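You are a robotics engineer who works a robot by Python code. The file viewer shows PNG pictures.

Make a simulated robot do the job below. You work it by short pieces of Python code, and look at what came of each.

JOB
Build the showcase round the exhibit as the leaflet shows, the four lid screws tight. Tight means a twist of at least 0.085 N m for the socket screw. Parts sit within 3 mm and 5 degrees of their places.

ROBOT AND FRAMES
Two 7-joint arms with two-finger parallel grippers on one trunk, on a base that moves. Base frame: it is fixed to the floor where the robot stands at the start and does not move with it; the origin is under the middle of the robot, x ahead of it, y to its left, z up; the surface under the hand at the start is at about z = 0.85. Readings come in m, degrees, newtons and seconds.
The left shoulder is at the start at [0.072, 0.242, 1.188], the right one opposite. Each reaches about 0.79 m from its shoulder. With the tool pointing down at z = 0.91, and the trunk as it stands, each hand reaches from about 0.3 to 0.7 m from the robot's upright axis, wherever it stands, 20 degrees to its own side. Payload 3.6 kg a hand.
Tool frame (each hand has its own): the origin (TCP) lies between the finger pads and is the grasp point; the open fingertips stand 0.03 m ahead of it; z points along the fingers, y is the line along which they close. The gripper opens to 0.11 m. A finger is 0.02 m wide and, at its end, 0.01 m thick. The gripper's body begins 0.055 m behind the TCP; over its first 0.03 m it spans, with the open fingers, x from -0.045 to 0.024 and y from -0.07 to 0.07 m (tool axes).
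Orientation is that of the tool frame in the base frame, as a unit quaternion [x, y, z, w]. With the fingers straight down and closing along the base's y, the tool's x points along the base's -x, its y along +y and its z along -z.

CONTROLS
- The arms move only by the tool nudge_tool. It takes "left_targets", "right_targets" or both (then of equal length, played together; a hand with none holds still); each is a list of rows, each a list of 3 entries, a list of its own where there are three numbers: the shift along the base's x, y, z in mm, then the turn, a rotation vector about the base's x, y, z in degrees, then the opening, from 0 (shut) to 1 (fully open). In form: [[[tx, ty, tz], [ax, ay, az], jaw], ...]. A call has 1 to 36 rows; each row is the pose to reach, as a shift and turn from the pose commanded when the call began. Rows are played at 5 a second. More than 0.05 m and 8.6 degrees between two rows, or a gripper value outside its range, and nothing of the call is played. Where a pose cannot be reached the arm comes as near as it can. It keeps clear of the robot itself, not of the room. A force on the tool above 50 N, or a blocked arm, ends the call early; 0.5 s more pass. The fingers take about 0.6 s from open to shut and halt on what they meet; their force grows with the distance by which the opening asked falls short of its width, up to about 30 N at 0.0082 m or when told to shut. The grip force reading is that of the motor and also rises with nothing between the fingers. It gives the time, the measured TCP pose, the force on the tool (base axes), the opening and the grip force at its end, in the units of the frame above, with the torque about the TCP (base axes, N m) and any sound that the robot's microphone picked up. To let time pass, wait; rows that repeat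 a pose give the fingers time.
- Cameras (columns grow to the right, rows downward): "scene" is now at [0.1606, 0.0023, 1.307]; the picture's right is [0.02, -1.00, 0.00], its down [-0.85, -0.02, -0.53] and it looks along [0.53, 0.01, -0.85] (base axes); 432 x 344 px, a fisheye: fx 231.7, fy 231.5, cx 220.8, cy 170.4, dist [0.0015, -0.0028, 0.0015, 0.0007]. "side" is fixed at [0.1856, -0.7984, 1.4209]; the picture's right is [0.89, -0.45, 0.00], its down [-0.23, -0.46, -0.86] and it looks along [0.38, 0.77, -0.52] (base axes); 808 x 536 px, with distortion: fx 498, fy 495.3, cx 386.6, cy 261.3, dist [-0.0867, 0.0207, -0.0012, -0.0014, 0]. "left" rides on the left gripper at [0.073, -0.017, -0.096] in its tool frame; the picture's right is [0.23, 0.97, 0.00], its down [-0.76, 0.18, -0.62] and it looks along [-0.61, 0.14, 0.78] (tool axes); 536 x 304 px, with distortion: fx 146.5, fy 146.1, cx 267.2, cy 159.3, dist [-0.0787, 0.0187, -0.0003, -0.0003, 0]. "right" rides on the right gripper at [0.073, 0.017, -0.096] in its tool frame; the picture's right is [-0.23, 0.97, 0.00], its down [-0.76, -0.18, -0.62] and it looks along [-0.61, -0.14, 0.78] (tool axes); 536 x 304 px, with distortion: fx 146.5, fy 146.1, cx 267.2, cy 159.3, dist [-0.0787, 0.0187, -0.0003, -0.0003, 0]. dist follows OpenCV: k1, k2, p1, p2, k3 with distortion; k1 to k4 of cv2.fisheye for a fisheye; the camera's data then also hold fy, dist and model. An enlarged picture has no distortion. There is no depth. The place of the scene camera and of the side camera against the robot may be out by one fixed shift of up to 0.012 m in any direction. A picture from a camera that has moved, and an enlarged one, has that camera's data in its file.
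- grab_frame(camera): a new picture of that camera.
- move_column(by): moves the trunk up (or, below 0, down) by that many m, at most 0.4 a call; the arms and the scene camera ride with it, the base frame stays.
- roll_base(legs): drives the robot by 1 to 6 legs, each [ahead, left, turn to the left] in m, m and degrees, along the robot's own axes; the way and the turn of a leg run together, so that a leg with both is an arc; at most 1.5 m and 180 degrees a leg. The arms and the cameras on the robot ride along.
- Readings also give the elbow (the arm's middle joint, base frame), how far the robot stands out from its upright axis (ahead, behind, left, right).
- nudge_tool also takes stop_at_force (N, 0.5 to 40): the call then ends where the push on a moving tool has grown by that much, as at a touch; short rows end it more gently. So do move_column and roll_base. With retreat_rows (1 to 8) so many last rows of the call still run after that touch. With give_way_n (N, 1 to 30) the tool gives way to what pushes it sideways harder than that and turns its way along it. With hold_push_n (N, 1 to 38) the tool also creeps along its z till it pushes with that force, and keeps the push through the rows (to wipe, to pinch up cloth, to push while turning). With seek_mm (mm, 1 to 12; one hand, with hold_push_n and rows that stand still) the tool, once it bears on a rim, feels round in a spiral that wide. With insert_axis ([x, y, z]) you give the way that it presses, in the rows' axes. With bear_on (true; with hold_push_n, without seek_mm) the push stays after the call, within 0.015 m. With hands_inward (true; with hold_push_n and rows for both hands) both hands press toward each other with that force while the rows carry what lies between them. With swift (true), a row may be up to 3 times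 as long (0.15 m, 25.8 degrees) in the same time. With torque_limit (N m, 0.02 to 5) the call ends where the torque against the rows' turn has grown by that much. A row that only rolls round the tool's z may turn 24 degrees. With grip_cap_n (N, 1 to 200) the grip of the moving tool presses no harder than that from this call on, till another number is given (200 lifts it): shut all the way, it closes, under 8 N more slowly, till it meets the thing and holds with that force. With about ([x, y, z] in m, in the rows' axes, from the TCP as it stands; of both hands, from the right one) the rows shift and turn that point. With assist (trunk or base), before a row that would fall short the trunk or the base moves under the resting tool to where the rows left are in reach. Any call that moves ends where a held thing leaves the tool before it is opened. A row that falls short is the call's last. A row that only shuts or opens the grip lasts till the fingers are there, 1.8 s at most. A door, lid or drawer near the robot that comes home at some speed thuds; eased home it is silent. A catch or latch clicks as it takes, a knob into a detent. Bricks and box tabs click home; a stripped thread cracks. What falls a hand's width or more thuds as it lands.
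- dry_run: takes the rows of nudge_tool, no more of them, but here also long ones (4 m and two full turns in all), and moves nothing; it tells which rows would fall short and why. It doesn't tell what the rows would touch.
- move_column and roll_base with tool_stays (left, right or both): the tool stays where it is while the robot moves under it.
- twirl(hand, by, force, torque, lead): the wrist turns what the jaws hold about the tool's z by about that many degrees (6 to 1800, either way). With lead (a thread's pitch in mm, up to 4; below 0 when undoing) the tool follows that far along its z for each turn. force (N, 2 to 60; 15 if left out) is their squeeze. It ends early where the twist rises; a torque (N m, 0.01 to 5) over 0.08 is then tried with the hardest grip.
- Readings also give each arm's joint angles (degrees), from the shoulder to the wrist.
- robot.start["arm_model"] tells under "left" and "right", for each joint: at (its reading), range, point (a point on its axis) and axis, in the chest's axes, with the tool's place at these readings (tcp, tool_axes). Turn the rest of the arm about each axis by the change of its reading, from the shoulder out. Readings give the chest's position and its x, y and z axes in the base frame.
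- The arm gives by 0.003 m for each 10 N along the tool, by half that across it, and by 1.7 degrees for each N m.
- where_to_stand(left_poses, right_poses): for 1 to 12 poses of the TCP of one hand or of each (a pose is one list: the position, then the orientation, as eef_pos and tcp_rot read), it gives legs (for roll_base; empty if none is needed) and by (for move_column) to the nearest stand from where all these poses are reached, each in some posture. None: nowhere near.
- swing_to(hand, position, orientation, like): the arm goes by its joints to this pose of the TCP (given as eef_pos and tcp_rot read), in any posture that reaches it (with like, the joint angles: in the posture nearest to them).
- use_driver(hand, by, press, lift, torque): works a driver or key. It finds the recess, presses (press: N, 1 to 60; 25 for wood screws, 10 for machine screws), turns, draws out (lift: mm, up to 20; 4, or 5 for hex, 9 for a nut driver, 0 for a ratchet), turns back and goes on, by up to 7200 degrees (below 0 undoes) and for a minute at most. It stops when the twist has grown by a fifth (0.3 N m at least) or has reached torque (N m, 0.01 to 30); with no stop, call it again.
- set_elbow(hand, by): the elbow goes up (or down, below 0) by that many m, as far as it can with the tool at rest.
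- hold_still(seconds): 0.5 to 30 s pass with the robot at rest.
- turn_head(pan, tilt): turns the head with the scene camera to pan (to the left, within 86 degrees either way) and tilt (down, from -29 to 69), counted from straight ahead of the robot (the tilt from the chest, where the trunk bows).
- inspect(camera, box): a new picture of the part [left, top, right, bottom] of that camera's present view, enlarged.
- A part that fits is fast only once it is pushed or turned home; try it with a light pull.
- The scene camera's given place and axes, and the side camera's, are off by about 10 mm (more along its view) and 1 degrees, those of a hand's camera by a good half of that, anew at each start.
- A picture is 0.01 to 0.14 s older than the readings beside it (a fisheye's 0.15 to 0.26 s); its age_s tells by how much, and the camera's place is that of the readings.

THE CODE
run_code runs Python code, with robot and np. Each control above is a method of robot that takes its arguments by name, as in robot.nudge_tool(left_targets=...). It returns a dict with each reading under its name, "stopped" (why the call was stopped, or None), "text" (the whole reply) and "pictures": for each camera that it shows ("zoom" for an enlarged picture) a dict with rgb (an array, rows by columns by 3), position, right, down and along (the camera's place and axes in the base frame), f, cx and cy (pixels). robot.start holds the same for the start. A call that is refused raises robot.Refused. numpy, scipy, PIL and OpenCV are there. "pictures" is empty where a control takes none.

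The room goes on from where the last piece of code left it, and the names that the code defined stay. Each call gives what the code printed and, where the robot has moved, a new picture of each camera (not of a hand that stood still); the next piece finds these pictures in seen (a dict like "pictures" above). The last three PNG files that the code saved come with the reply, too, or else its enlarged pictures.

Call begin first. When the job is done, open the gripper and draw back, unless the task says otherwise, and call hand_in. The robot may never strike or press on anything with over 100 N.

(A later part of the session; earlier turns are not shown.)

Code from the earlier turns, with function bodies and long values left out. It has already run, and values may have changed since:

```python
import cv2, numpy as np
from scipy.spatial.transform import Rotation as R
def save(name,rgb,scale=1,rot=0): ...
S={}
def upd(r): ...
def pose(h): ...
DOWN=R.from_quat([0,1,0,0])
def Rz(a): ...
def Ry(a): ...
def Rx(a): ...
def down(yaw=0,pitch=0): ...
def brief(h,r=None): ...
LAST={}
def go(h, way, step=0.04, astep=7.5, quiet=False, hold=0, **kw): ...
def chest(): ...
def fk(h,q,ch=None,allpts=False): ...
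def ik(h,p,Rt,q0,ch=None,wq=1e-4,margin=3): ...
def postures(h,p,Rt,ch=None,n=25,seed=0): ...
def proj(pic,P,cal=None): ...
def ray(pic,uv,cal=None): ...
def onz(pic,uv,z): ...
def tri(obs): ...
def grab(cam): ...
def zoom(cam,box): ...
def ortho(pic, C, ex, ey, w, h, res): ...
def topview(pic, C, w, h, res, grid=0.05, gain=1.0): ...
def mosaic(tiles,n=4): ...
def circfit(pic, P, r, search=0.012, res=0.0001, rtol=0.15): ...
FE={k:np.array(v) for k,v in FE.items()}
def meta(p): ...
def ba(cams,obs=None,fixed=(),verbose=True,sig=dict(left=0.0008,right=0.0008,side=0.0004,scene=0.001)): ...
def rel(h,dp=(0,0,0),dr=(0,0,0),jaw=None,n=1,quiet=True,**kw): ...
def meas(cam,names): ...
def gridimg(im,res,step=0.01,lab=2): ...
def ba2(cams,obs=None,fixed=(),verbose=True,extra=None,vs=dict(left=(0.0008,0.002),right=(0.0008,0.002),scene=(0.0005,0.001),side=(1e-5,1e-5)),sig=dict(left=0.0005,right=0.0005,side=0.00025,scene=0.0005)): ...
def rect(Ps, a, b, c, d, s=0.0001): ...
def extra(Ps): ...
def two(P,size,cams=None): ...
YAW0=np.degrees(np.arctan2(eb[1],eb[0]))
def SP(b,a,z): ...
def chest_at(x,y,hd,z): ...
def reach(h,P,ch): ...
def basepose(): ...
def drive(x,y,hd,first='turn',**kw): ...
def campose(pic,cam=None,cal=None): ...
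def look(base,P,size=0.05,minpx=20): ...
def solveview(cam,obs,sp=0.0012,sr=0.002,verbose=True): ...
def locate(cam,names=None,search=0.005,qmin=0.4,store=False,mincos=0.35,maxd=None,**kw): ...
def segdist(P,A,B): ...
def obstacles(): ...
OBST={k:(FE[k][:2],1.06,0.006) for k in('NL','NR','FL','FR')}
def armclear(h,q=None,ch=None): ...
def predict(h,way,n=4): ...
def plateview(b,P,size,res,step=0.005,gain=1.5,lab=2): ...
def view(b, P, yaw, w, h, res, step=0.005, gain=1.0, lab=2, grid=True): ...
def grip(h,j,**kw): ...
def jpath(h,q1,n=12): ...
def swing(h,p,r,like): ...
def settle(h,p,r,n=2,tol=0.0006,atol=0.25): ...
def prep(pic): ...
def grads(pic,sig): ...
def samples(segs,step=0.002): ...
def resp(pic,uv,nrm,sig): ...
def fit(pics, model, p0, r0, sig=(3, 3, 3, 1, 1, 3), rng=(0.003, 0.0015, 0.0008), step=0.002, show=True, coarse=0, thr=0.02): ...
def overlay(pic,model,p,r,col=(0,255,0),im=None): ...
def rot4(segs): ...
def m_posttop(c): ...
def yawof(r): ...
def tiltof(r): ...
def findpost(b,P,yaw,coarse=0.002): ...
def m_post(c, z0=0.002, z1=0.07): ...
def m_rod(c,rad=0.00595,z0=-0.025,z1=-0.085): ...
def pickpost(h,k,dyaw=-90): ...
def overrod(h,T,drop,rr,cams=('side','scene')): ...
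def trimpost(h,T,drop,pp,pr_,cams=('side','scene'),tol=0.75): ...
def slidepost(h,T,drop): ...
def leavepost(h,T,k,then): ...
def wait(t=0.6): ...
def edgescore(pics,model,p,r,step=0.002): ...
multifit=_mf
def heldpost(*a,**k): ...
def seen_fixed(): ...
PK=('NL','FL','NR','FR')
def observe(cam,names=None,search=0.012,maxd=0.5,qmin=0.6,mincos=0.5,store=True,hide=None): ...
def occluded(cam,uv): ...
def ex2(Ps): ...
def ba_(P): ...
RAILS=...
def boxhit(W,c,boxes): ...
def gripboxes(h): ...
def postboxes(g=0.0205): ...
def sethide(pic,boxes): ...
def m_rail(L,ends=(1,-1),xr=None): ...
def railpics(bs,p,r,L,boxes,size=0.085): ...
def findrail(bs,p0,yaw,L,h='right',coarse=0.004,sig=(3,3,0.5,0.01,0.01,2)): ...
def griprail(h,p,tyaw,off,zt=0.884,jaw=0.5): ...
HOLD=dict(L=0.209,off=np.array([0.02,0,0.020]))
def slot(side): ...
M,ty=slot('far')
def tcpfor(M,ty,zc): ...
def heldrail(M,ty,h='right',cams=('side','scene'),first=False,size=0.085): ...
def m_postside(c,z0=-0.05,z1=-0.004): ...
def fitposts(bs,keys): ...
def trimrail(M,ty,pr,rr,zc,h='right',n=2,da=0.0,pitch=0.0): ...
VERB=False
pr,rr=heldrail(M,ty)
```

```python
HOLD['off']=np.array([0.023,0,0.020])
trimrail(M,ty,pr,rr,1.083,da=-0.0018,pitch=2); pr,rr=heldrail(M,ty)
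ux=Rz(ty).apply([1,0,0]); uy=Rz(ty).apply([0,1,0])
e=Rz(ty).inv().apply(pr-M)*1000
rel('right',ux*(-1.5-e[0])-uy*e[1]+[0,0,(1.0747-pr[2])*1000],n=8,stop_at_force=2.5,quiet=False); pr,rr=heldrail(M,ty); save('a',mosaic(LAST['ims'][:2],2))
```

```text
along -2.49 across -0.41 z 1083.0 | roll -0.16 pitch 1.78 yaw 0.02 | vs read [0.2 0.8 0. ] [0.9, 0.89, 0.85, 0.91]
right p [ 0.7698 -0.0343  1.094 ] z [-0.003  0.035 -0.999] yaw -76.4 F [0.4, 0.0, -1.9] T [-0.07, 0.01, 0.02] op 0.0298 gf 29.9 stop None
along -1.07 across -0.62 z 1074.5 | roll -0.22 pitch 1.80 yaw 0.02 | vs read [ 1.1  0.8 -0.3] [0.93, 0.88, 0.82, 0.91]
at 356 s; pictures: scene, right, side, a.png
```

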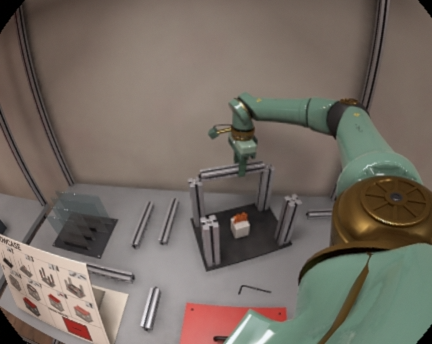

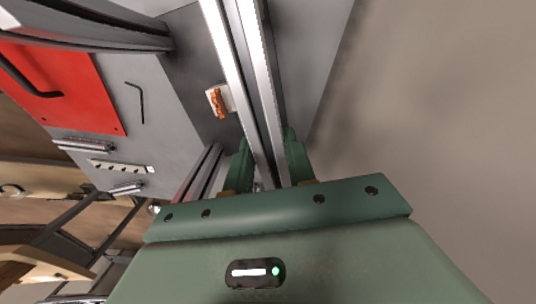

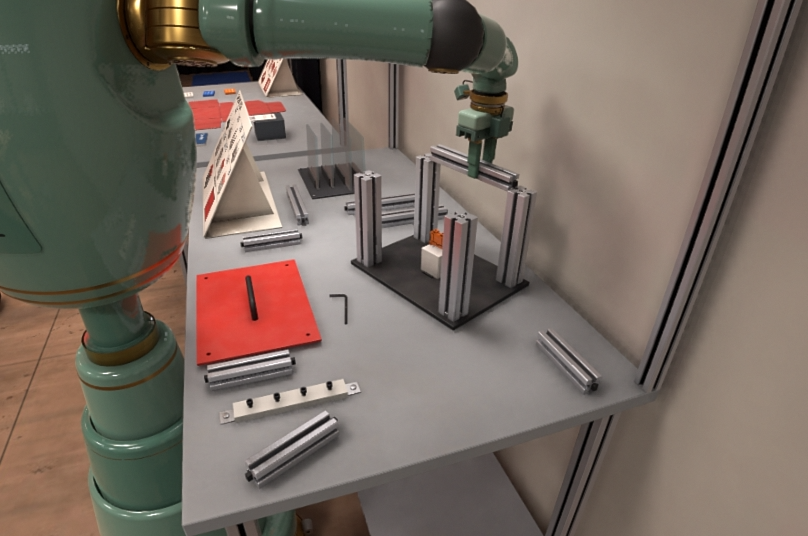

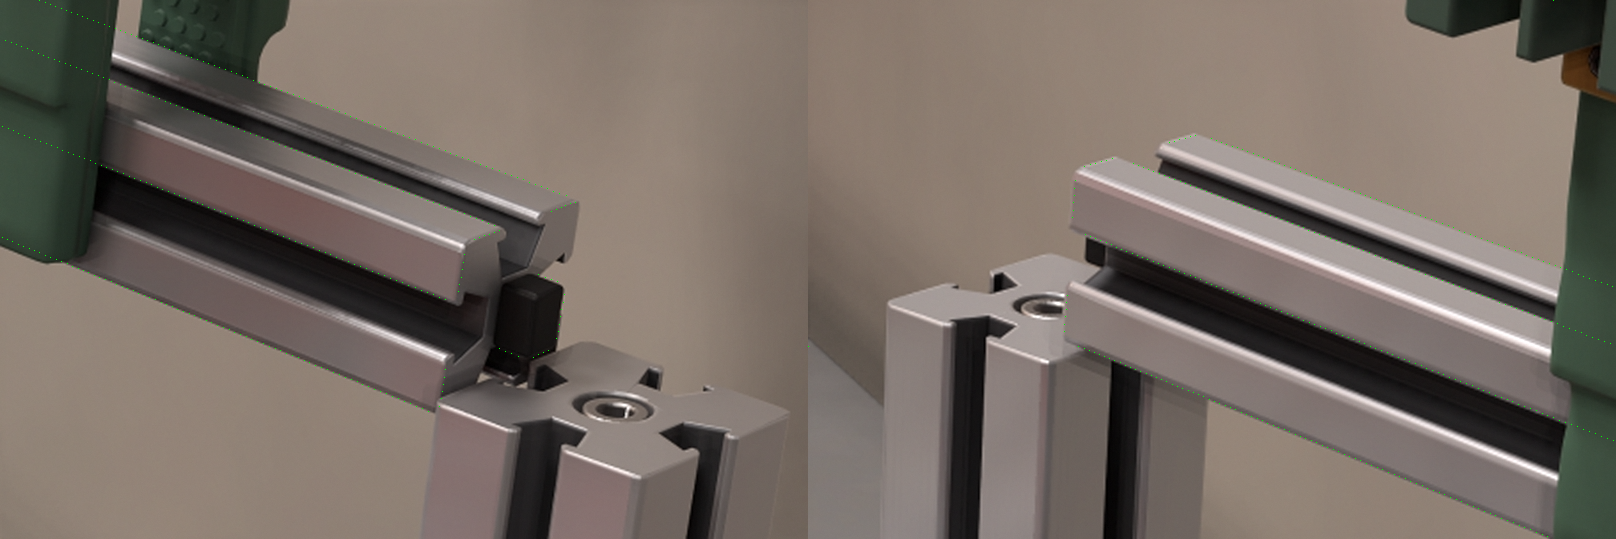

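```python
def Fsay(ty,h='right'):
    r=wait(0.8); f=np.array(S.get(h+'_mean force')); print('F along/across/up',np.round(Rz(ty).inv().apply(f),2),'T',np.round(Rz(ty).inv().apply(S[h+'_torque']),2)); return Rz(ty).inv().apply(f)
Fsay(ty)
rel('right',ux*2.2+uy*0.6,n=2); Fsay(ty)
rel('right',(0,0,-2.6),-uy*1.8,n=6,stop_at_force=3,quiet=False); Fsay(ty); pr,rr=heldrail(M,ty); save('a',mosaic(LAST['ims'][:2],2))
```

```text
F along/across/up [-0.05 -0.07 -1.58] T [ 0.02 -0.06  0.01]
F along/across/up [-0.09  0.15 -1.8 ] T [-0.   -0.02  0.04]
right p [ 0.7706 -0.0345  1.092 ] z [-0.001  0.006 -1.   ] yaw -76.4 F [-1.3, 2.3, -1.0] T [0.1, 0.07, 0.02] op 0.0298 gf 29.5 stop None
F along/across/up [-2.58 -0.1  -1.98] T [-0.02  0.07  0.  ]
along 0.74 across 0.50 z 1071.1 | roll -0.19 pitch 0.19 yaw 0.09 | vs read [ 1.8  1.1 -1.2] [0.87, 0.87, 0.85, 0.92]
at 362 s; pictures: scene, side, a.png
```

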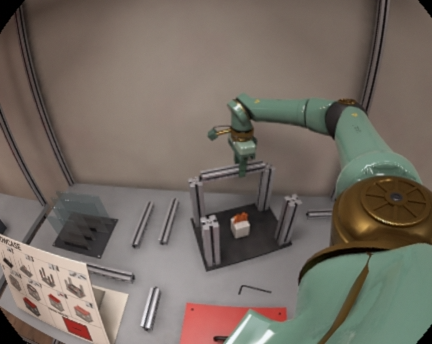

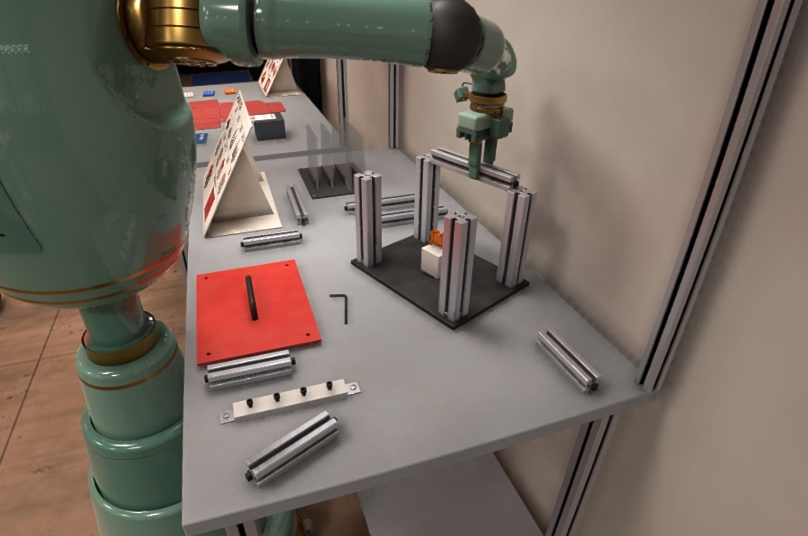

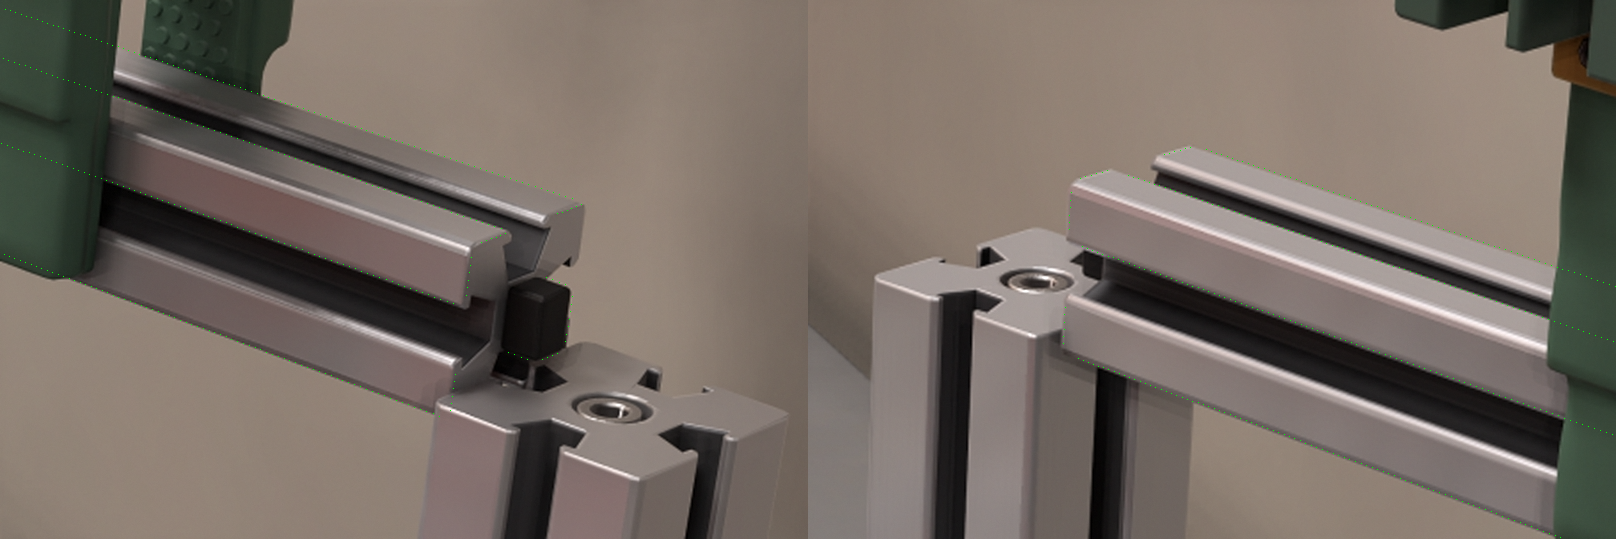

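```python
rel('right',-ux*0.7-uy*0.5+[0,0,-2],n=2); pr,rr=heldrail(M,ty)
rel('right',(0,0,-16),n=14,stop_at_force=3,quiet=False); Fsay(ty); pr,rr=heldrail(M,ty); save('a',mosaic(LAST['ims'][:2],2))
```

```text
along 0.67 across -0.22 z 1069.2 | roll -0.32 pitch 0.07 yaw 0.18 | vs read [0.3 1.8 0.4] [0.9, 0.9, 0.88, 0.89]
right p [ 0.7704 -0.0362  1.078 ] z [-0.001  0.006 -1.   ] yaw -76.4 F [-0.5, 0.8, -2.0] T [0.05, 0.01, -0.01] op 0.0298 gf 29.7 stop stopped in row 12 (right hand): the force on the tool changed by as much as was asked; the commanded pose now lies on the row's line, as far along as the tool got
F along/across/up [-1.76 -0.18 -2.92] T [ 0.01  0.06 -0.01]
along 0.56 across 0.25 z 1058.3 | roll -0.24 pitch 0.24 yaw 0.13 | vs read [-0.   1.4 -0.1] [0.89, 0.9, 0.87, 0.9]
at 367 s; pictures: scene, right, side, a.png
```

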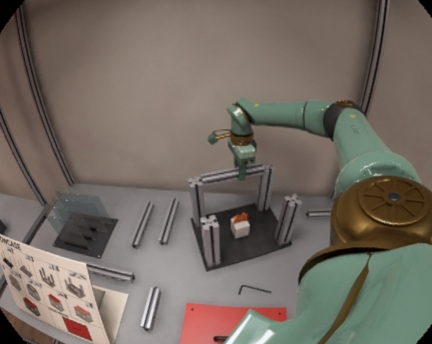

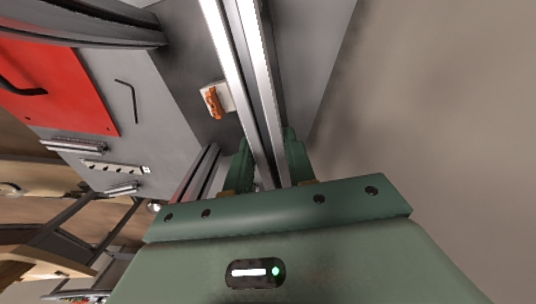

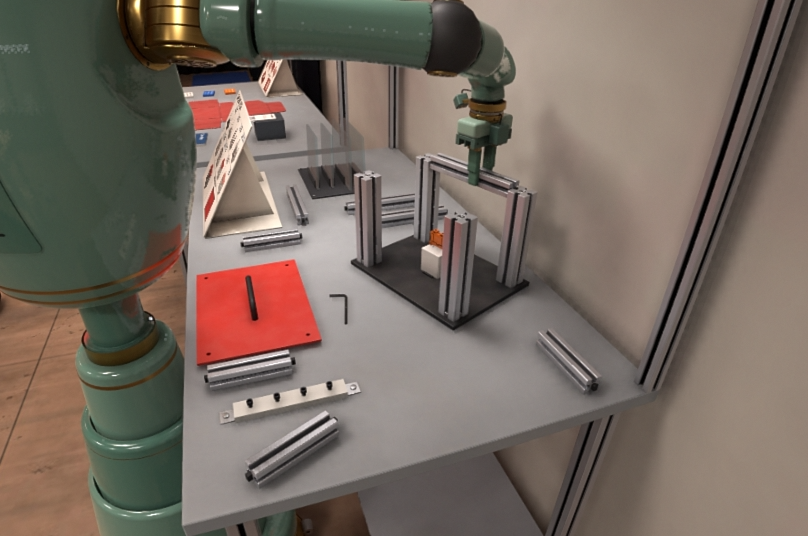

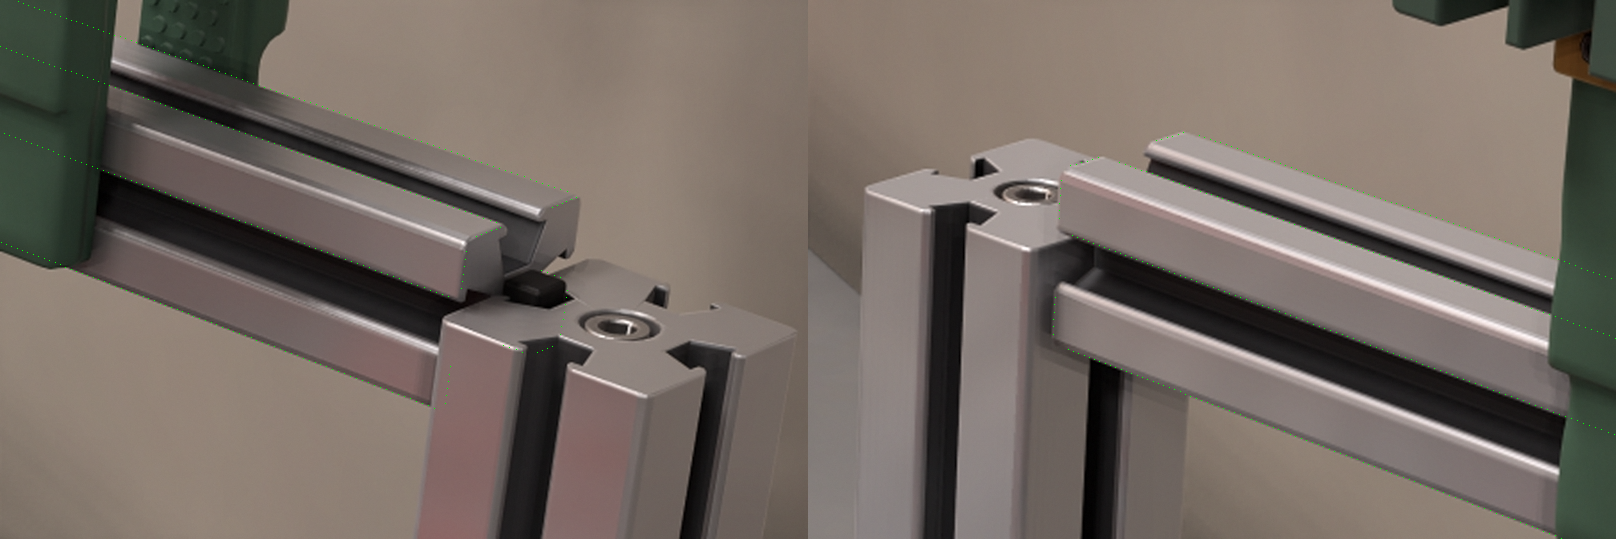

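```python
def lower(ty,zfinal,h='right',stage=40,fstop=7,say=True):
    # zfinal: TCP height at which the part should land
    for i in range(12):
        wait(0.6); f=np.array(S[h+'_mean force']); z=pose(h)[0][2]; left=(z-zfinal)*1000
        d=np.clip(f[:2]*0.25,-1,1)*(np.abs(f[:2])>1.0)
        if left<14:
            rel(h,(d[0],d[1],-left-5),n=10,stop_at_force=fstop,quiet=False); wait(0.6); print('landed at',round((pose(h)[0][2]-zfinal)*1000,1),S[h+'_mean force']); return abs(pose(h)[0][2]-zfinal)<0.003
        dz=min(stage,left-8); rel(h,(d[0],d[1],-dz),n=max(3,int(dz/4)),stop_at_force=fstop)
        if say: print('z %.4f'%pose(h)[0][2],'F before',np.round(f,1),S[h+'_joint angles'],min(armclear(h),key=lambda x:x[2]),'STOP' if S['stopped'] else '')
        if S['stopped'] or 'out of reach' in LAST['r']['text']: print(LAST['r']['text']); return False
for k in PK: OBST[k]=(FE['t'+k][:2],1.061,0.028)
ok=lower(ty,0.896); print(ok)
```

```text
z 1.0388 F before [-0.9  2.8 -2.5] [68.0, 75.0, -87.3, 70.2, -111.9, 81.1, -81.9] ('wrist', 'FR', 0.062) 
z 0.9979 F before [ 1.6 -0.1 -2.3] [63.0, 71.5, -87.3, 65.2, -108.6, 74.8, -81.6] ('wrist', 'FR', 0.04) 
z 0.9593 F before [ 1.   0.2 -1.9] [58.2, 66.9, -86.8, 58.2, -105.1, 69.5, -83.0] ('wrist', 'FR', 0.029) 
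z 0.9187 F before [ 0.4 -0.1 -1.8] [53.6, 61.0, -85.7, 48.9, -101.3, 65.3, -86.3] ('wrist', 'FR', 0.028) 
z 0.9042 F before [-0.3  0.  -1.9] [52.1, 58.6, -85.2, 45.0, -99.9, 64.0, -87.8] ('wrist', 'FR', 0.028) 
right p [ 0.7702 -0.0345  0.8956] z [ 0.002  0.006 -1.   ] yaw -76.5 F [-0.4, -0.5, -1.6] T [0.06, 0.01, 0.01] op 0.0298 gf 30.4 stop stopped in row 10 (right hand): the force on the tool changed by as much as was asked; the commanded pose now lies on the row's line, as far along as the tool got
landed at -0.5 [0.1, 0.0, -1.45]
True
at 385 s; pictures: scene, right, side
```

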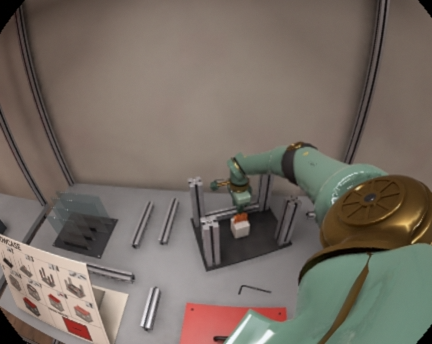

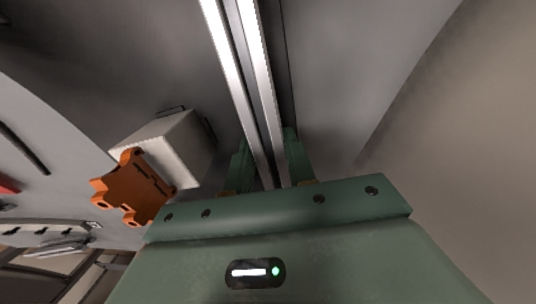

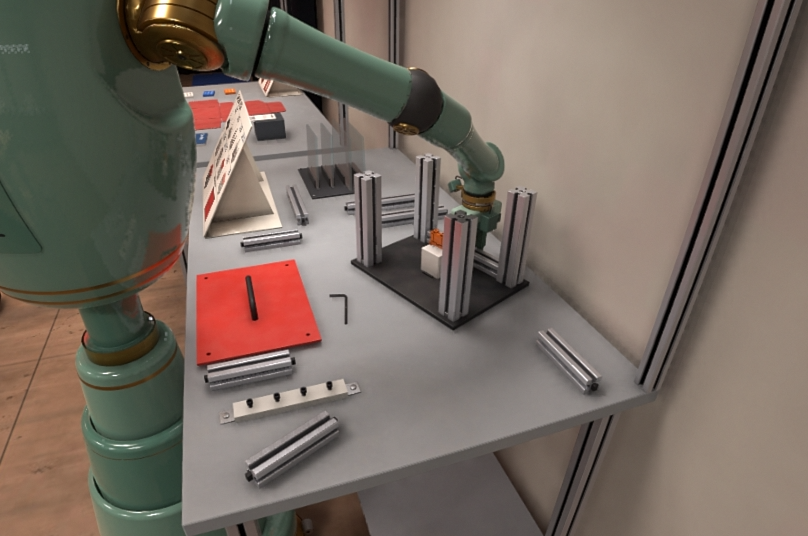

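```python
grip('right',0.38); rel('right',(0,0,60),n=6,stop_at_force=8,quiet=False)
p,q=pose('right'); go('right',[([p[0],p[1],1.13],q)],step=0.02,stop_at_force=8)
wait(0.5); SD=grab('side'); SC=locate('scene',qmin=0.45,sr=0.004,sp=0.002,mincos=0.3)
p0=np.r_[M[:2],0.876]; pics=railpics([SD,SC],p0,Rz(ty),0.209,postboxes()+gripboxes('right')+[(SP(0,0,0.908),Rz(YAW0),[0.026,0.026,0.05])])
p,r=fit(pics,m_rail(0.209),p0,Rz(ty),sig=(1,2,3,1,1,1)); print(ba_(p),tiltof(r),yawof(r),LAST['fitq']); save('a',mosaic(LAST['ims'],2))
upd(robot.move_column(by=0.05))
c,y,L=RAILS['S1']; P=np.r_[c,0.879]
predict('right',[([0.62,0.10,1.18],down(-40)),([0.43,0.235,1.14],down(y)),([0.417,0.25,0.894],down(y))])
go('right',[([0.62,0.10,1.18],down(-40),0.5),([0.43,0.235,1.14],down(y))]); print(S['right_joint angles'],armclear('right'))
```

```text
right p [ 0.7699 -0.0351  0.8955] z [ 0.002  0.006 -1.   ] yaw -76.4 F [0.8, -0.2, -0.5] T [0.02, 0.0, 0.0] op 0.0417 gf 0.0 stop None
right p [ 0.7702 -0.0348  0.956 ] z [ 0.003  0.008 -1.   ] yaw -76.4 F [-0.8, 0.2, -0.9] T [0.02, 0.0, 0.0] op 0.0417 gf 0.0 stop None
right p [ 0.7704 -0.0359  1.1285] z [ 0.001  0.007 -1.   ] yaw -76.4 F [-0.5, 0.4, 0.0] T [0.02, -0.01, -0.02] op 0.0417 gf 0.0 stop None
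scene view shift [ 0.95 -0.6   0.93] turn [0.12 0.09 0.03] ['lid1 0.10', 'lid2 0.25', 'tNL 0.10', 'tFL 0.42', 'tNR 0.10', 'tFR 0.47']
[ 84.96   0.06 875.25] [0.33 0.5 ] -76.66242816210617 [1.0, 0.8, 0.85]
[0.62 0.1  1.18] [  67.   70.  -71.  106. -133.  108.  -90.] err 0.0000 ('wrist', 'NL', 0.163)
[0.43  0.235 1.14 ] [  69.   40.  -81.  112. -144.  112.  -86.] err 0.0000 ('wrist', 'leaf0', 0.119)
[0.417 0.25  0.894] [  45.   24.  -85.   76. -152.   79.  -86.] err 0.0000 ('fore', 'leaf0', 0.034)
right p [0.4315 0.2363 1.1414] z [ 0.     0.004 -1.   ] yaw -8.7 F [0.7, 0.0, 0.4] T [0.01, -0.01, -0.01] op 0.0545 gf 0.0 stop None
[69.2, 39.7, -81.1, 112.6, -143.7, 111.3, -86.2] [('upper', 'NL', 0.201), ('fore', 'leaf0', 0.184), ('wrist', 'leaf0', 0.121)]
at 401 s; pictures: scene, right, left, side, a.png
```

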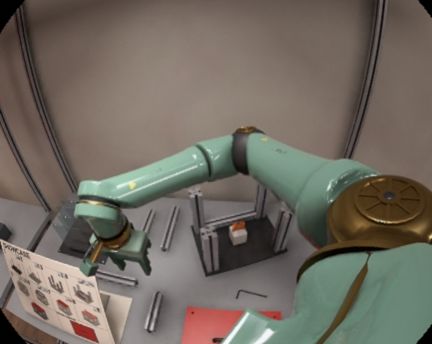

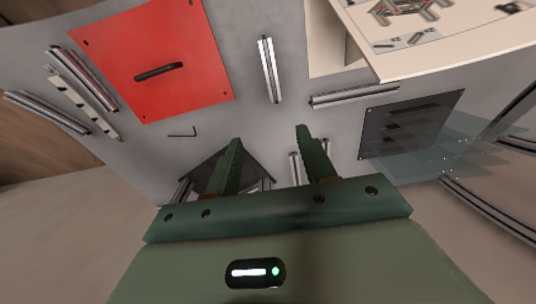

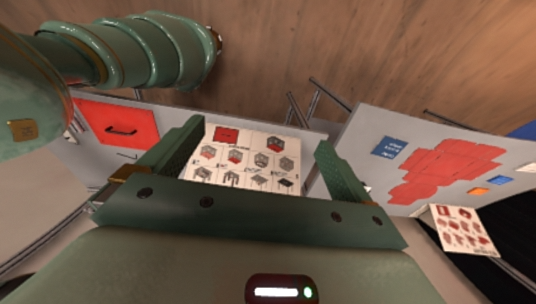

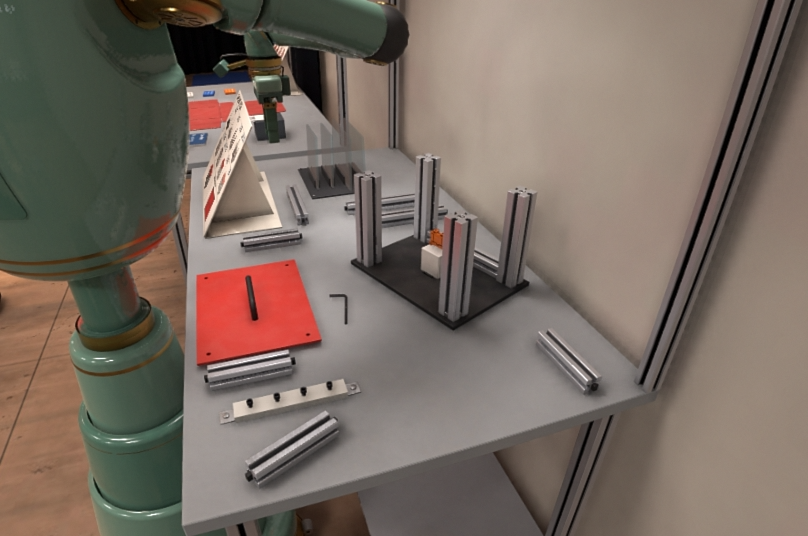

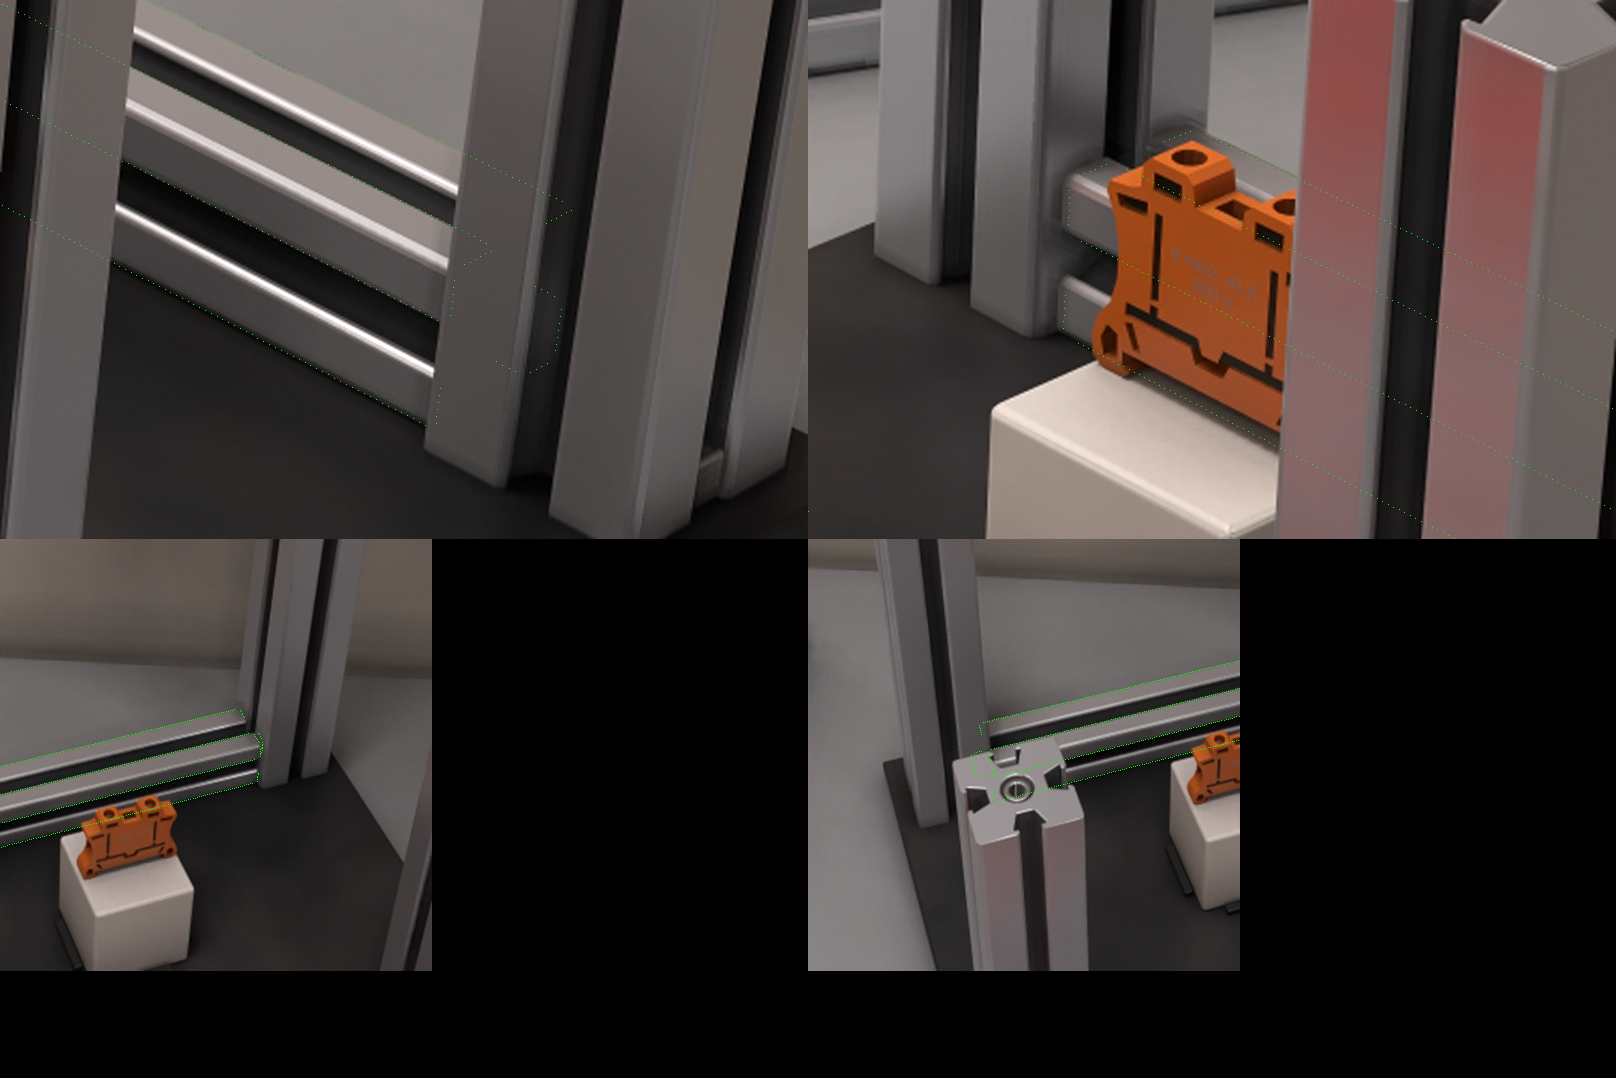

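```python
upd(robot.set_elbow(hand='right',by=0.06)); print(S['right_joint angles'])
go('right',[([0.42,0.247,1.0],down(y))],step=0.02,stop_at_force=6); wait(0.5); print(armclear('right'))
def findrail(bs,p0,yaw,L,h='right',coarse=0.004,sig=(3,3,1,0.01,0.01,2),size=0.085):
    r0=Rz(yaw); pics=railpics(bs,np.array(p0),r0,L,gripboxes(h)+postboxes(),size)
    best=None
    for dy in(0,-1.5,1.5):
        p,r=fit(pics,m_rail(L),p0,Rz(yaw+dy),sig=sig,coarse=coarse,rng=(0.002,0.001,0.0007),show=False); s=edgescore(pics,m_rail(L),p,r)
        if best is None or sum(s)>sum(best[2]): best=(p,r,s)
    p,r,s=best; LAST['ims']=[overlay(z,m_rail(L),p,r) for z in pics]
    print('rail',np.round(p*1000,1),round(yawof(r),2),s); return p,yawof(r)
pS,yS=findrail([grab('right')],[0.404,0.252,0.864],y,0.129); save('a',mosaic(LAST['ims'],2))
SD=grab('side'); p2,y2=findrail([SD],[0.404,0.252,0.864],y,0.129,sig=(3,3,0.01,0.01,0.01,2)); save('b',mosaic(LAST['ims'],2))
```

```text
[83.3, 39.7, -98.6, 112.5, -129.7, 95.5, -76.4]
right p [0.4192 0.2467 1.0004] z [-0.002  0.002 -1.   ] yaw -8.4 F [-0.8, 0.3, 0.3] T [-0.01, 0.0, -0.01] op 0.0545 gf 0.1 stop None
[('upper', 'NL', 0.169), ('fore', 'leaf0', 0.063), ('wrist', 'leaf0', 0.042)]
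rail [404.5 254.1 863. ] -8.73 [0.9, 0.95]
rail [404.1 254.3 864. ] -8.82 [0.98, 0.89]
at 409 s; pictures: scene, right, side, a.png, b.png
```

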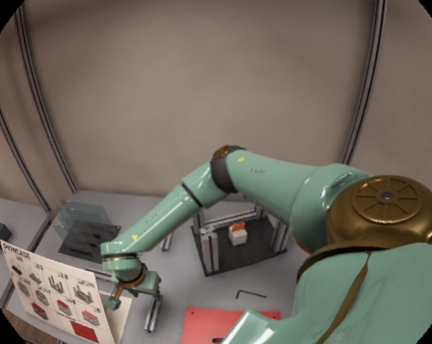

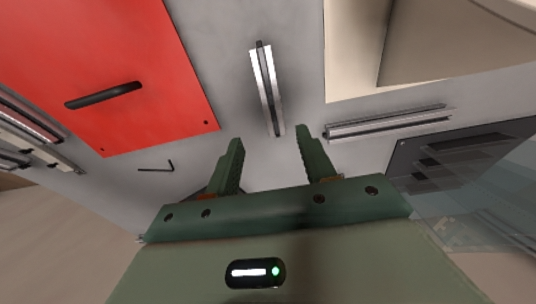

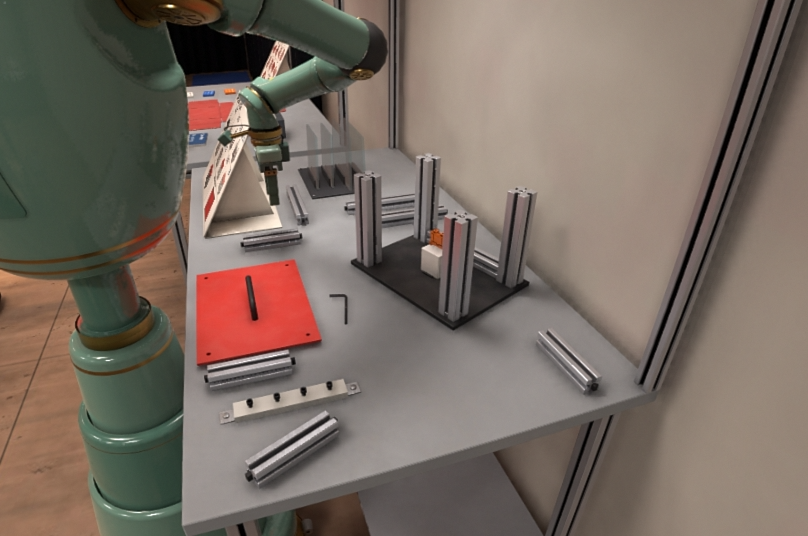

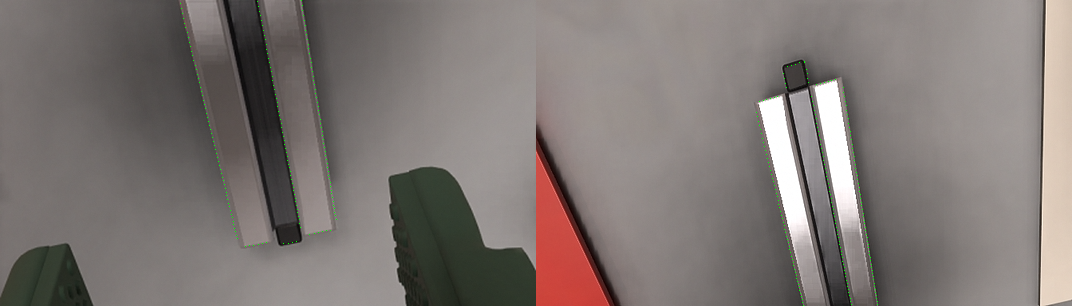

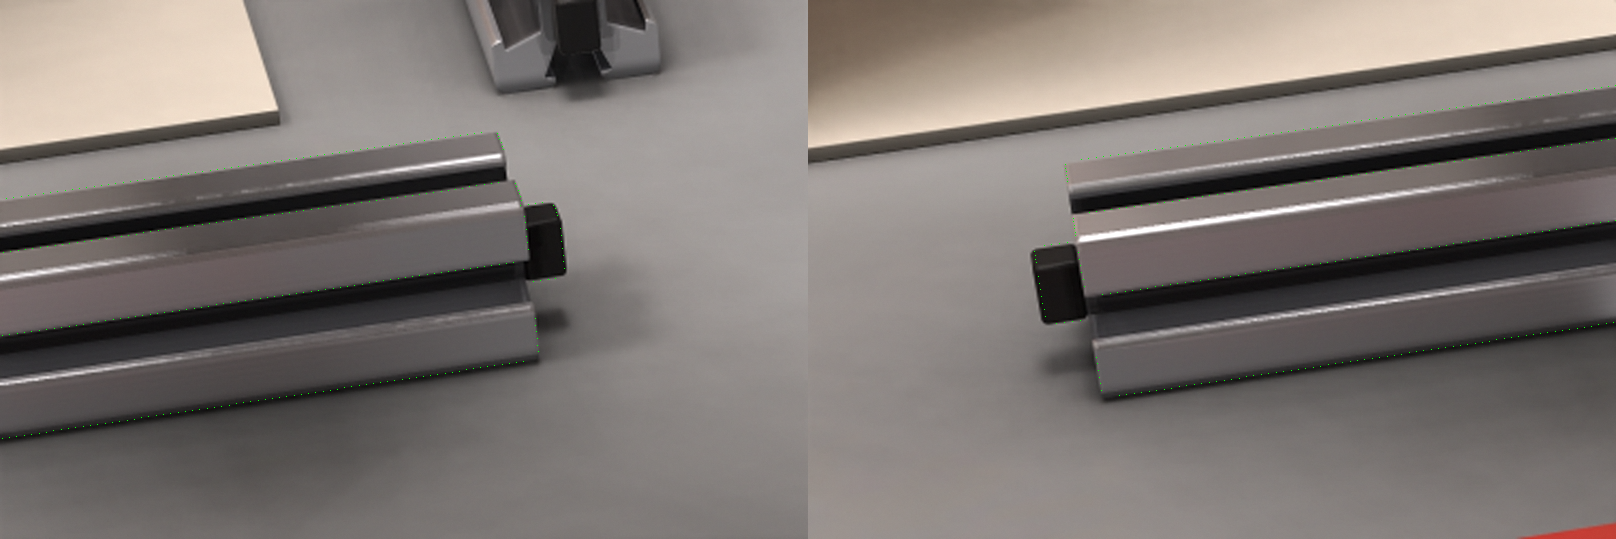

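```python
P,rr=griprail('right',pS,yS,0.013,zt=0.894)
HOLD=dict(L=0.129,off=np.array([0.013,0,0.030]))
def inhand(h='right'):
    wait(0.5); b=grab(h); p,q=pose(h); L=HOLD['L']; p0=p+q.apply(HOLD['off']); r0=q*DOWN.inv()
    pics=[sethide(look(b,p0+r0.apply([-L/2+0.015,0,0.01]),0.07),gripboxes(h)),sethide(look(b,p0+r0.apply([-L/2+0.06,0,0.015]),0.07),gripboxes(h))]
    st=[r0.apply(np.array(d)/1000) for d in[(0,0,0),(2,0,0),(-2,0,0),(0,0,2),(0,0,-2)]]
    pr,rr=multifit(pics,m_rail(L),p0,r0,st,sig=(3,1,2,0.2,0.5,0.3),rng=(0.002,0.001,0.0006))
    print('in hand',np.round(q.inv().apply(pr-p)*1000,2),np.round(np.degrees((r0.inv()*rr).as_rotvec()),2),LAST['fitq']); return q.inv().apply(pr-p)
o=inhand(); save('a',mosaic(LAST['ims'],2))
go('right',[([P[0],P[1]-0.005,1.0],rr),([P[0]+0.01,P[1]-0.03,1.15],rr)],step=0.025)
```

```text
right p [0.418  0.2534 0.8931] z [ 0.006 -0.002 -1.   ] yaw -9.1 F [-0.1, 1.1, 0.1] T [-0.06, 0.01, -0.01] op 0.0545 gf 0.0 stop None
[55.7, 22.7, -103.3, 74.5, -137.5, 68.2, -75.4] [('upper', 'NL', 0.121), ('fore', 'leaf0', 0.03), ('wrist', 'leaf0', 0.035)]
right p [0.4184 0.2539 0.8929] z [ 0.006 -0.004 -1.   ] yaw -8.7 F [-0.4, -0.7, 0.5] T [-0.03, -0.03, -0.01] op 0.0292 gf 29.8 stop None
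right p [0.4175 0.2524 0.9248] z [-0.004 -0.002 -1.   ] yaw -8.6 F [-0.1, 0.1, -1.6] T [0.02, 0.01, 0.01] op 0.0292 gf 30.1 stop None
in hand [14.06 -1.89 32.89] [-0.29 -0.13  0.39] [0.9, 0.74]
right p [0.4293 0.2201 1.1502] z [ 0.     0.006 -1.   ] yaw -9.1 F [0.7, 0.2, -0.9] T [-0.04, -0.01, 0.02] op 0.0292 gf 30.0 stop None
at 417 s; pictures: scene, right, side, a.png
```

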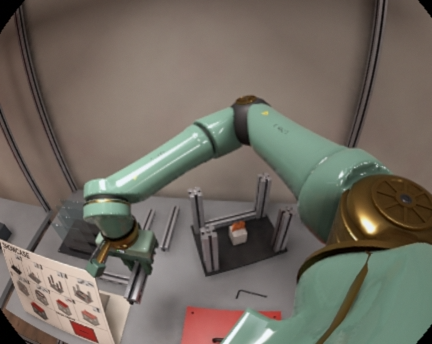

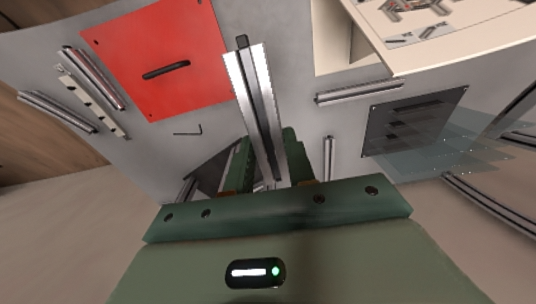

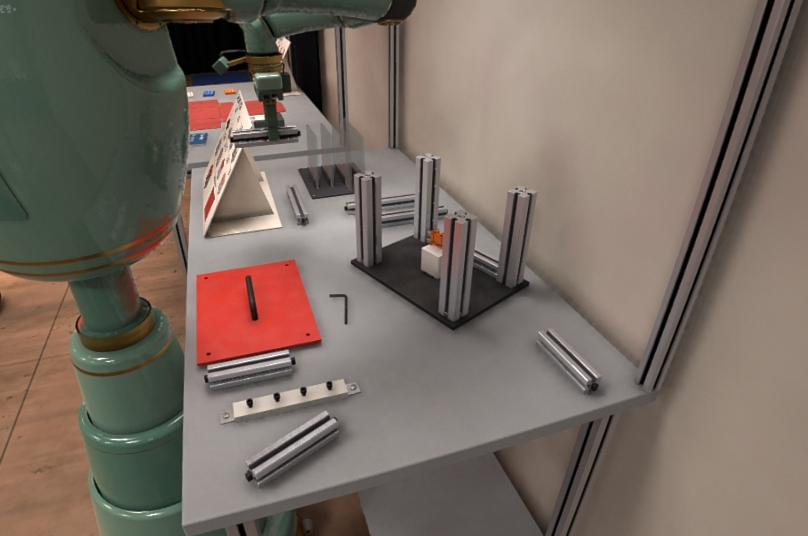

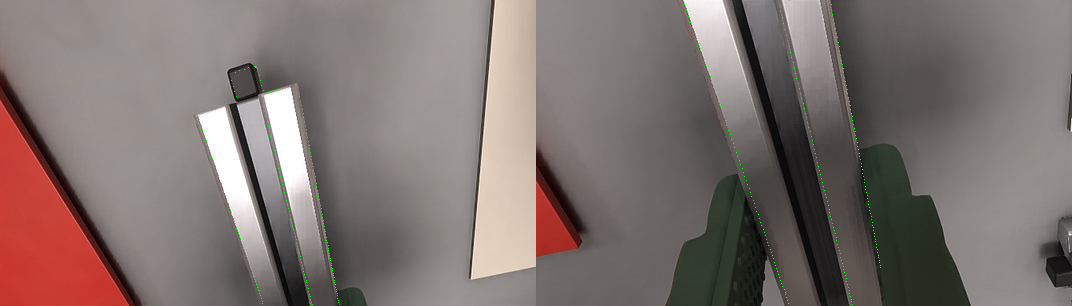

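```python
M,ty=slot('left'); ux=Rz(ty).apply([1,0,0]); uy=Rz(ty).apply([0,1,0]); print(M,ty)
HOLD['off']=np.array([0.014,0,0.030])
predict('right',[tcpfor(M,ty,1.12),tcpfor(M,ty,1.0),(tcpfor(M,ty,0.876)[0]+uy*0.005,R.from_rotvec(-ux*np.radians(10))*down(ty))])
go('right',[([0.55,0.16,1.16],down(0)),tcpfor(M,ty,1.12)]); go('right',[tcpfor(M,ty,1.086)],step=0.015); print(S['right_joint angles'])
VERB=True; pr,rr=heldrail(M,ty); save('a',mosaic(LAST['ims'],2)); VERB=False
fitposts([grab('side'),locate('scene',qmin=0.45,sr=0.004,sp=0.002,mincos=0.3)],PK)
```

```text
[0.65431392 0.08814974 1.06098633] 13.688839948931072
[0.668 0.091 1.15 ] [  93.   69. -108.   94. -116.   88. -144.] err 0.0000 ('wrist', 'NL', 0.137)
[0.668 0.091 1.03 ] [  77.   61. -109.   83. -113.   69. -139.] err 0.0000 ('wrist', 'FL', 0.033)
[0.667 0.096 0.906] [  62.   41. -110.   54. -111.   63. -140.] err 0.0000 ('wrist', 'FL', 0.0)
right p [0.6667 0.093  1.1526] z [ 0.002 -0.002 -1.   ] yaw 13.7 F [-0.2, 0.2, -0.8] T [0.02, -0.03, 0.01] op 0.0292 gf 30.5 stop None
right p [0.6682 0.0907 1.113 ] z [ 0.    -0.002 -1.   ] yaw 13.7 F [0.9, 1.0, -1.2] T [-0.04, -0.02, 0.01] op 0.0292 gf 29.8 stop None
[86.0, 67.3, -105.5, 91.8, -116.8, 83.0, -142.2]
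scene view shift [ 0.55 -0.29  0.81] turn [0.09 0.07 0.04] ['lid1 0.10', 'lid2 0.22', 'tNL 0.17', 'tNR 0.11', 'tFR 0.35']
along -0.62 across -0.24 z 1084.7 | roll -0.02 pitch -0.01 yaw 0.23 | vs read [-0.6  0.6  1.2] [0.93, 0.94, 0.94, 0.94]
scene view shift [ 0.51 -0.29  0.8 ] turn [0.09 0.07 0.04] ['lid1 0.09', 'lid2 0.21', 'tNL 0.17', 'tNR 0.12', 'tFR 0.35']
NL [ -85.1   125.   1060.98] [ -84.78  124.77 1060.98] [0.98, 1.0]
FL [  83.24  124.23 1060.99] [  84.62  124.71 1060.99] [0.77, 0.14]
NR [ -84.69 -125.27 1061.01] [ -84.84 -125.15 1061.01] [0.93, 0.77]
FR [  84.57 -125.25 1060.99] [  84.66 -124.6  1060.99] [0.84, 0.84]
at 422 s; pictures: scene, right, side, a.png
```

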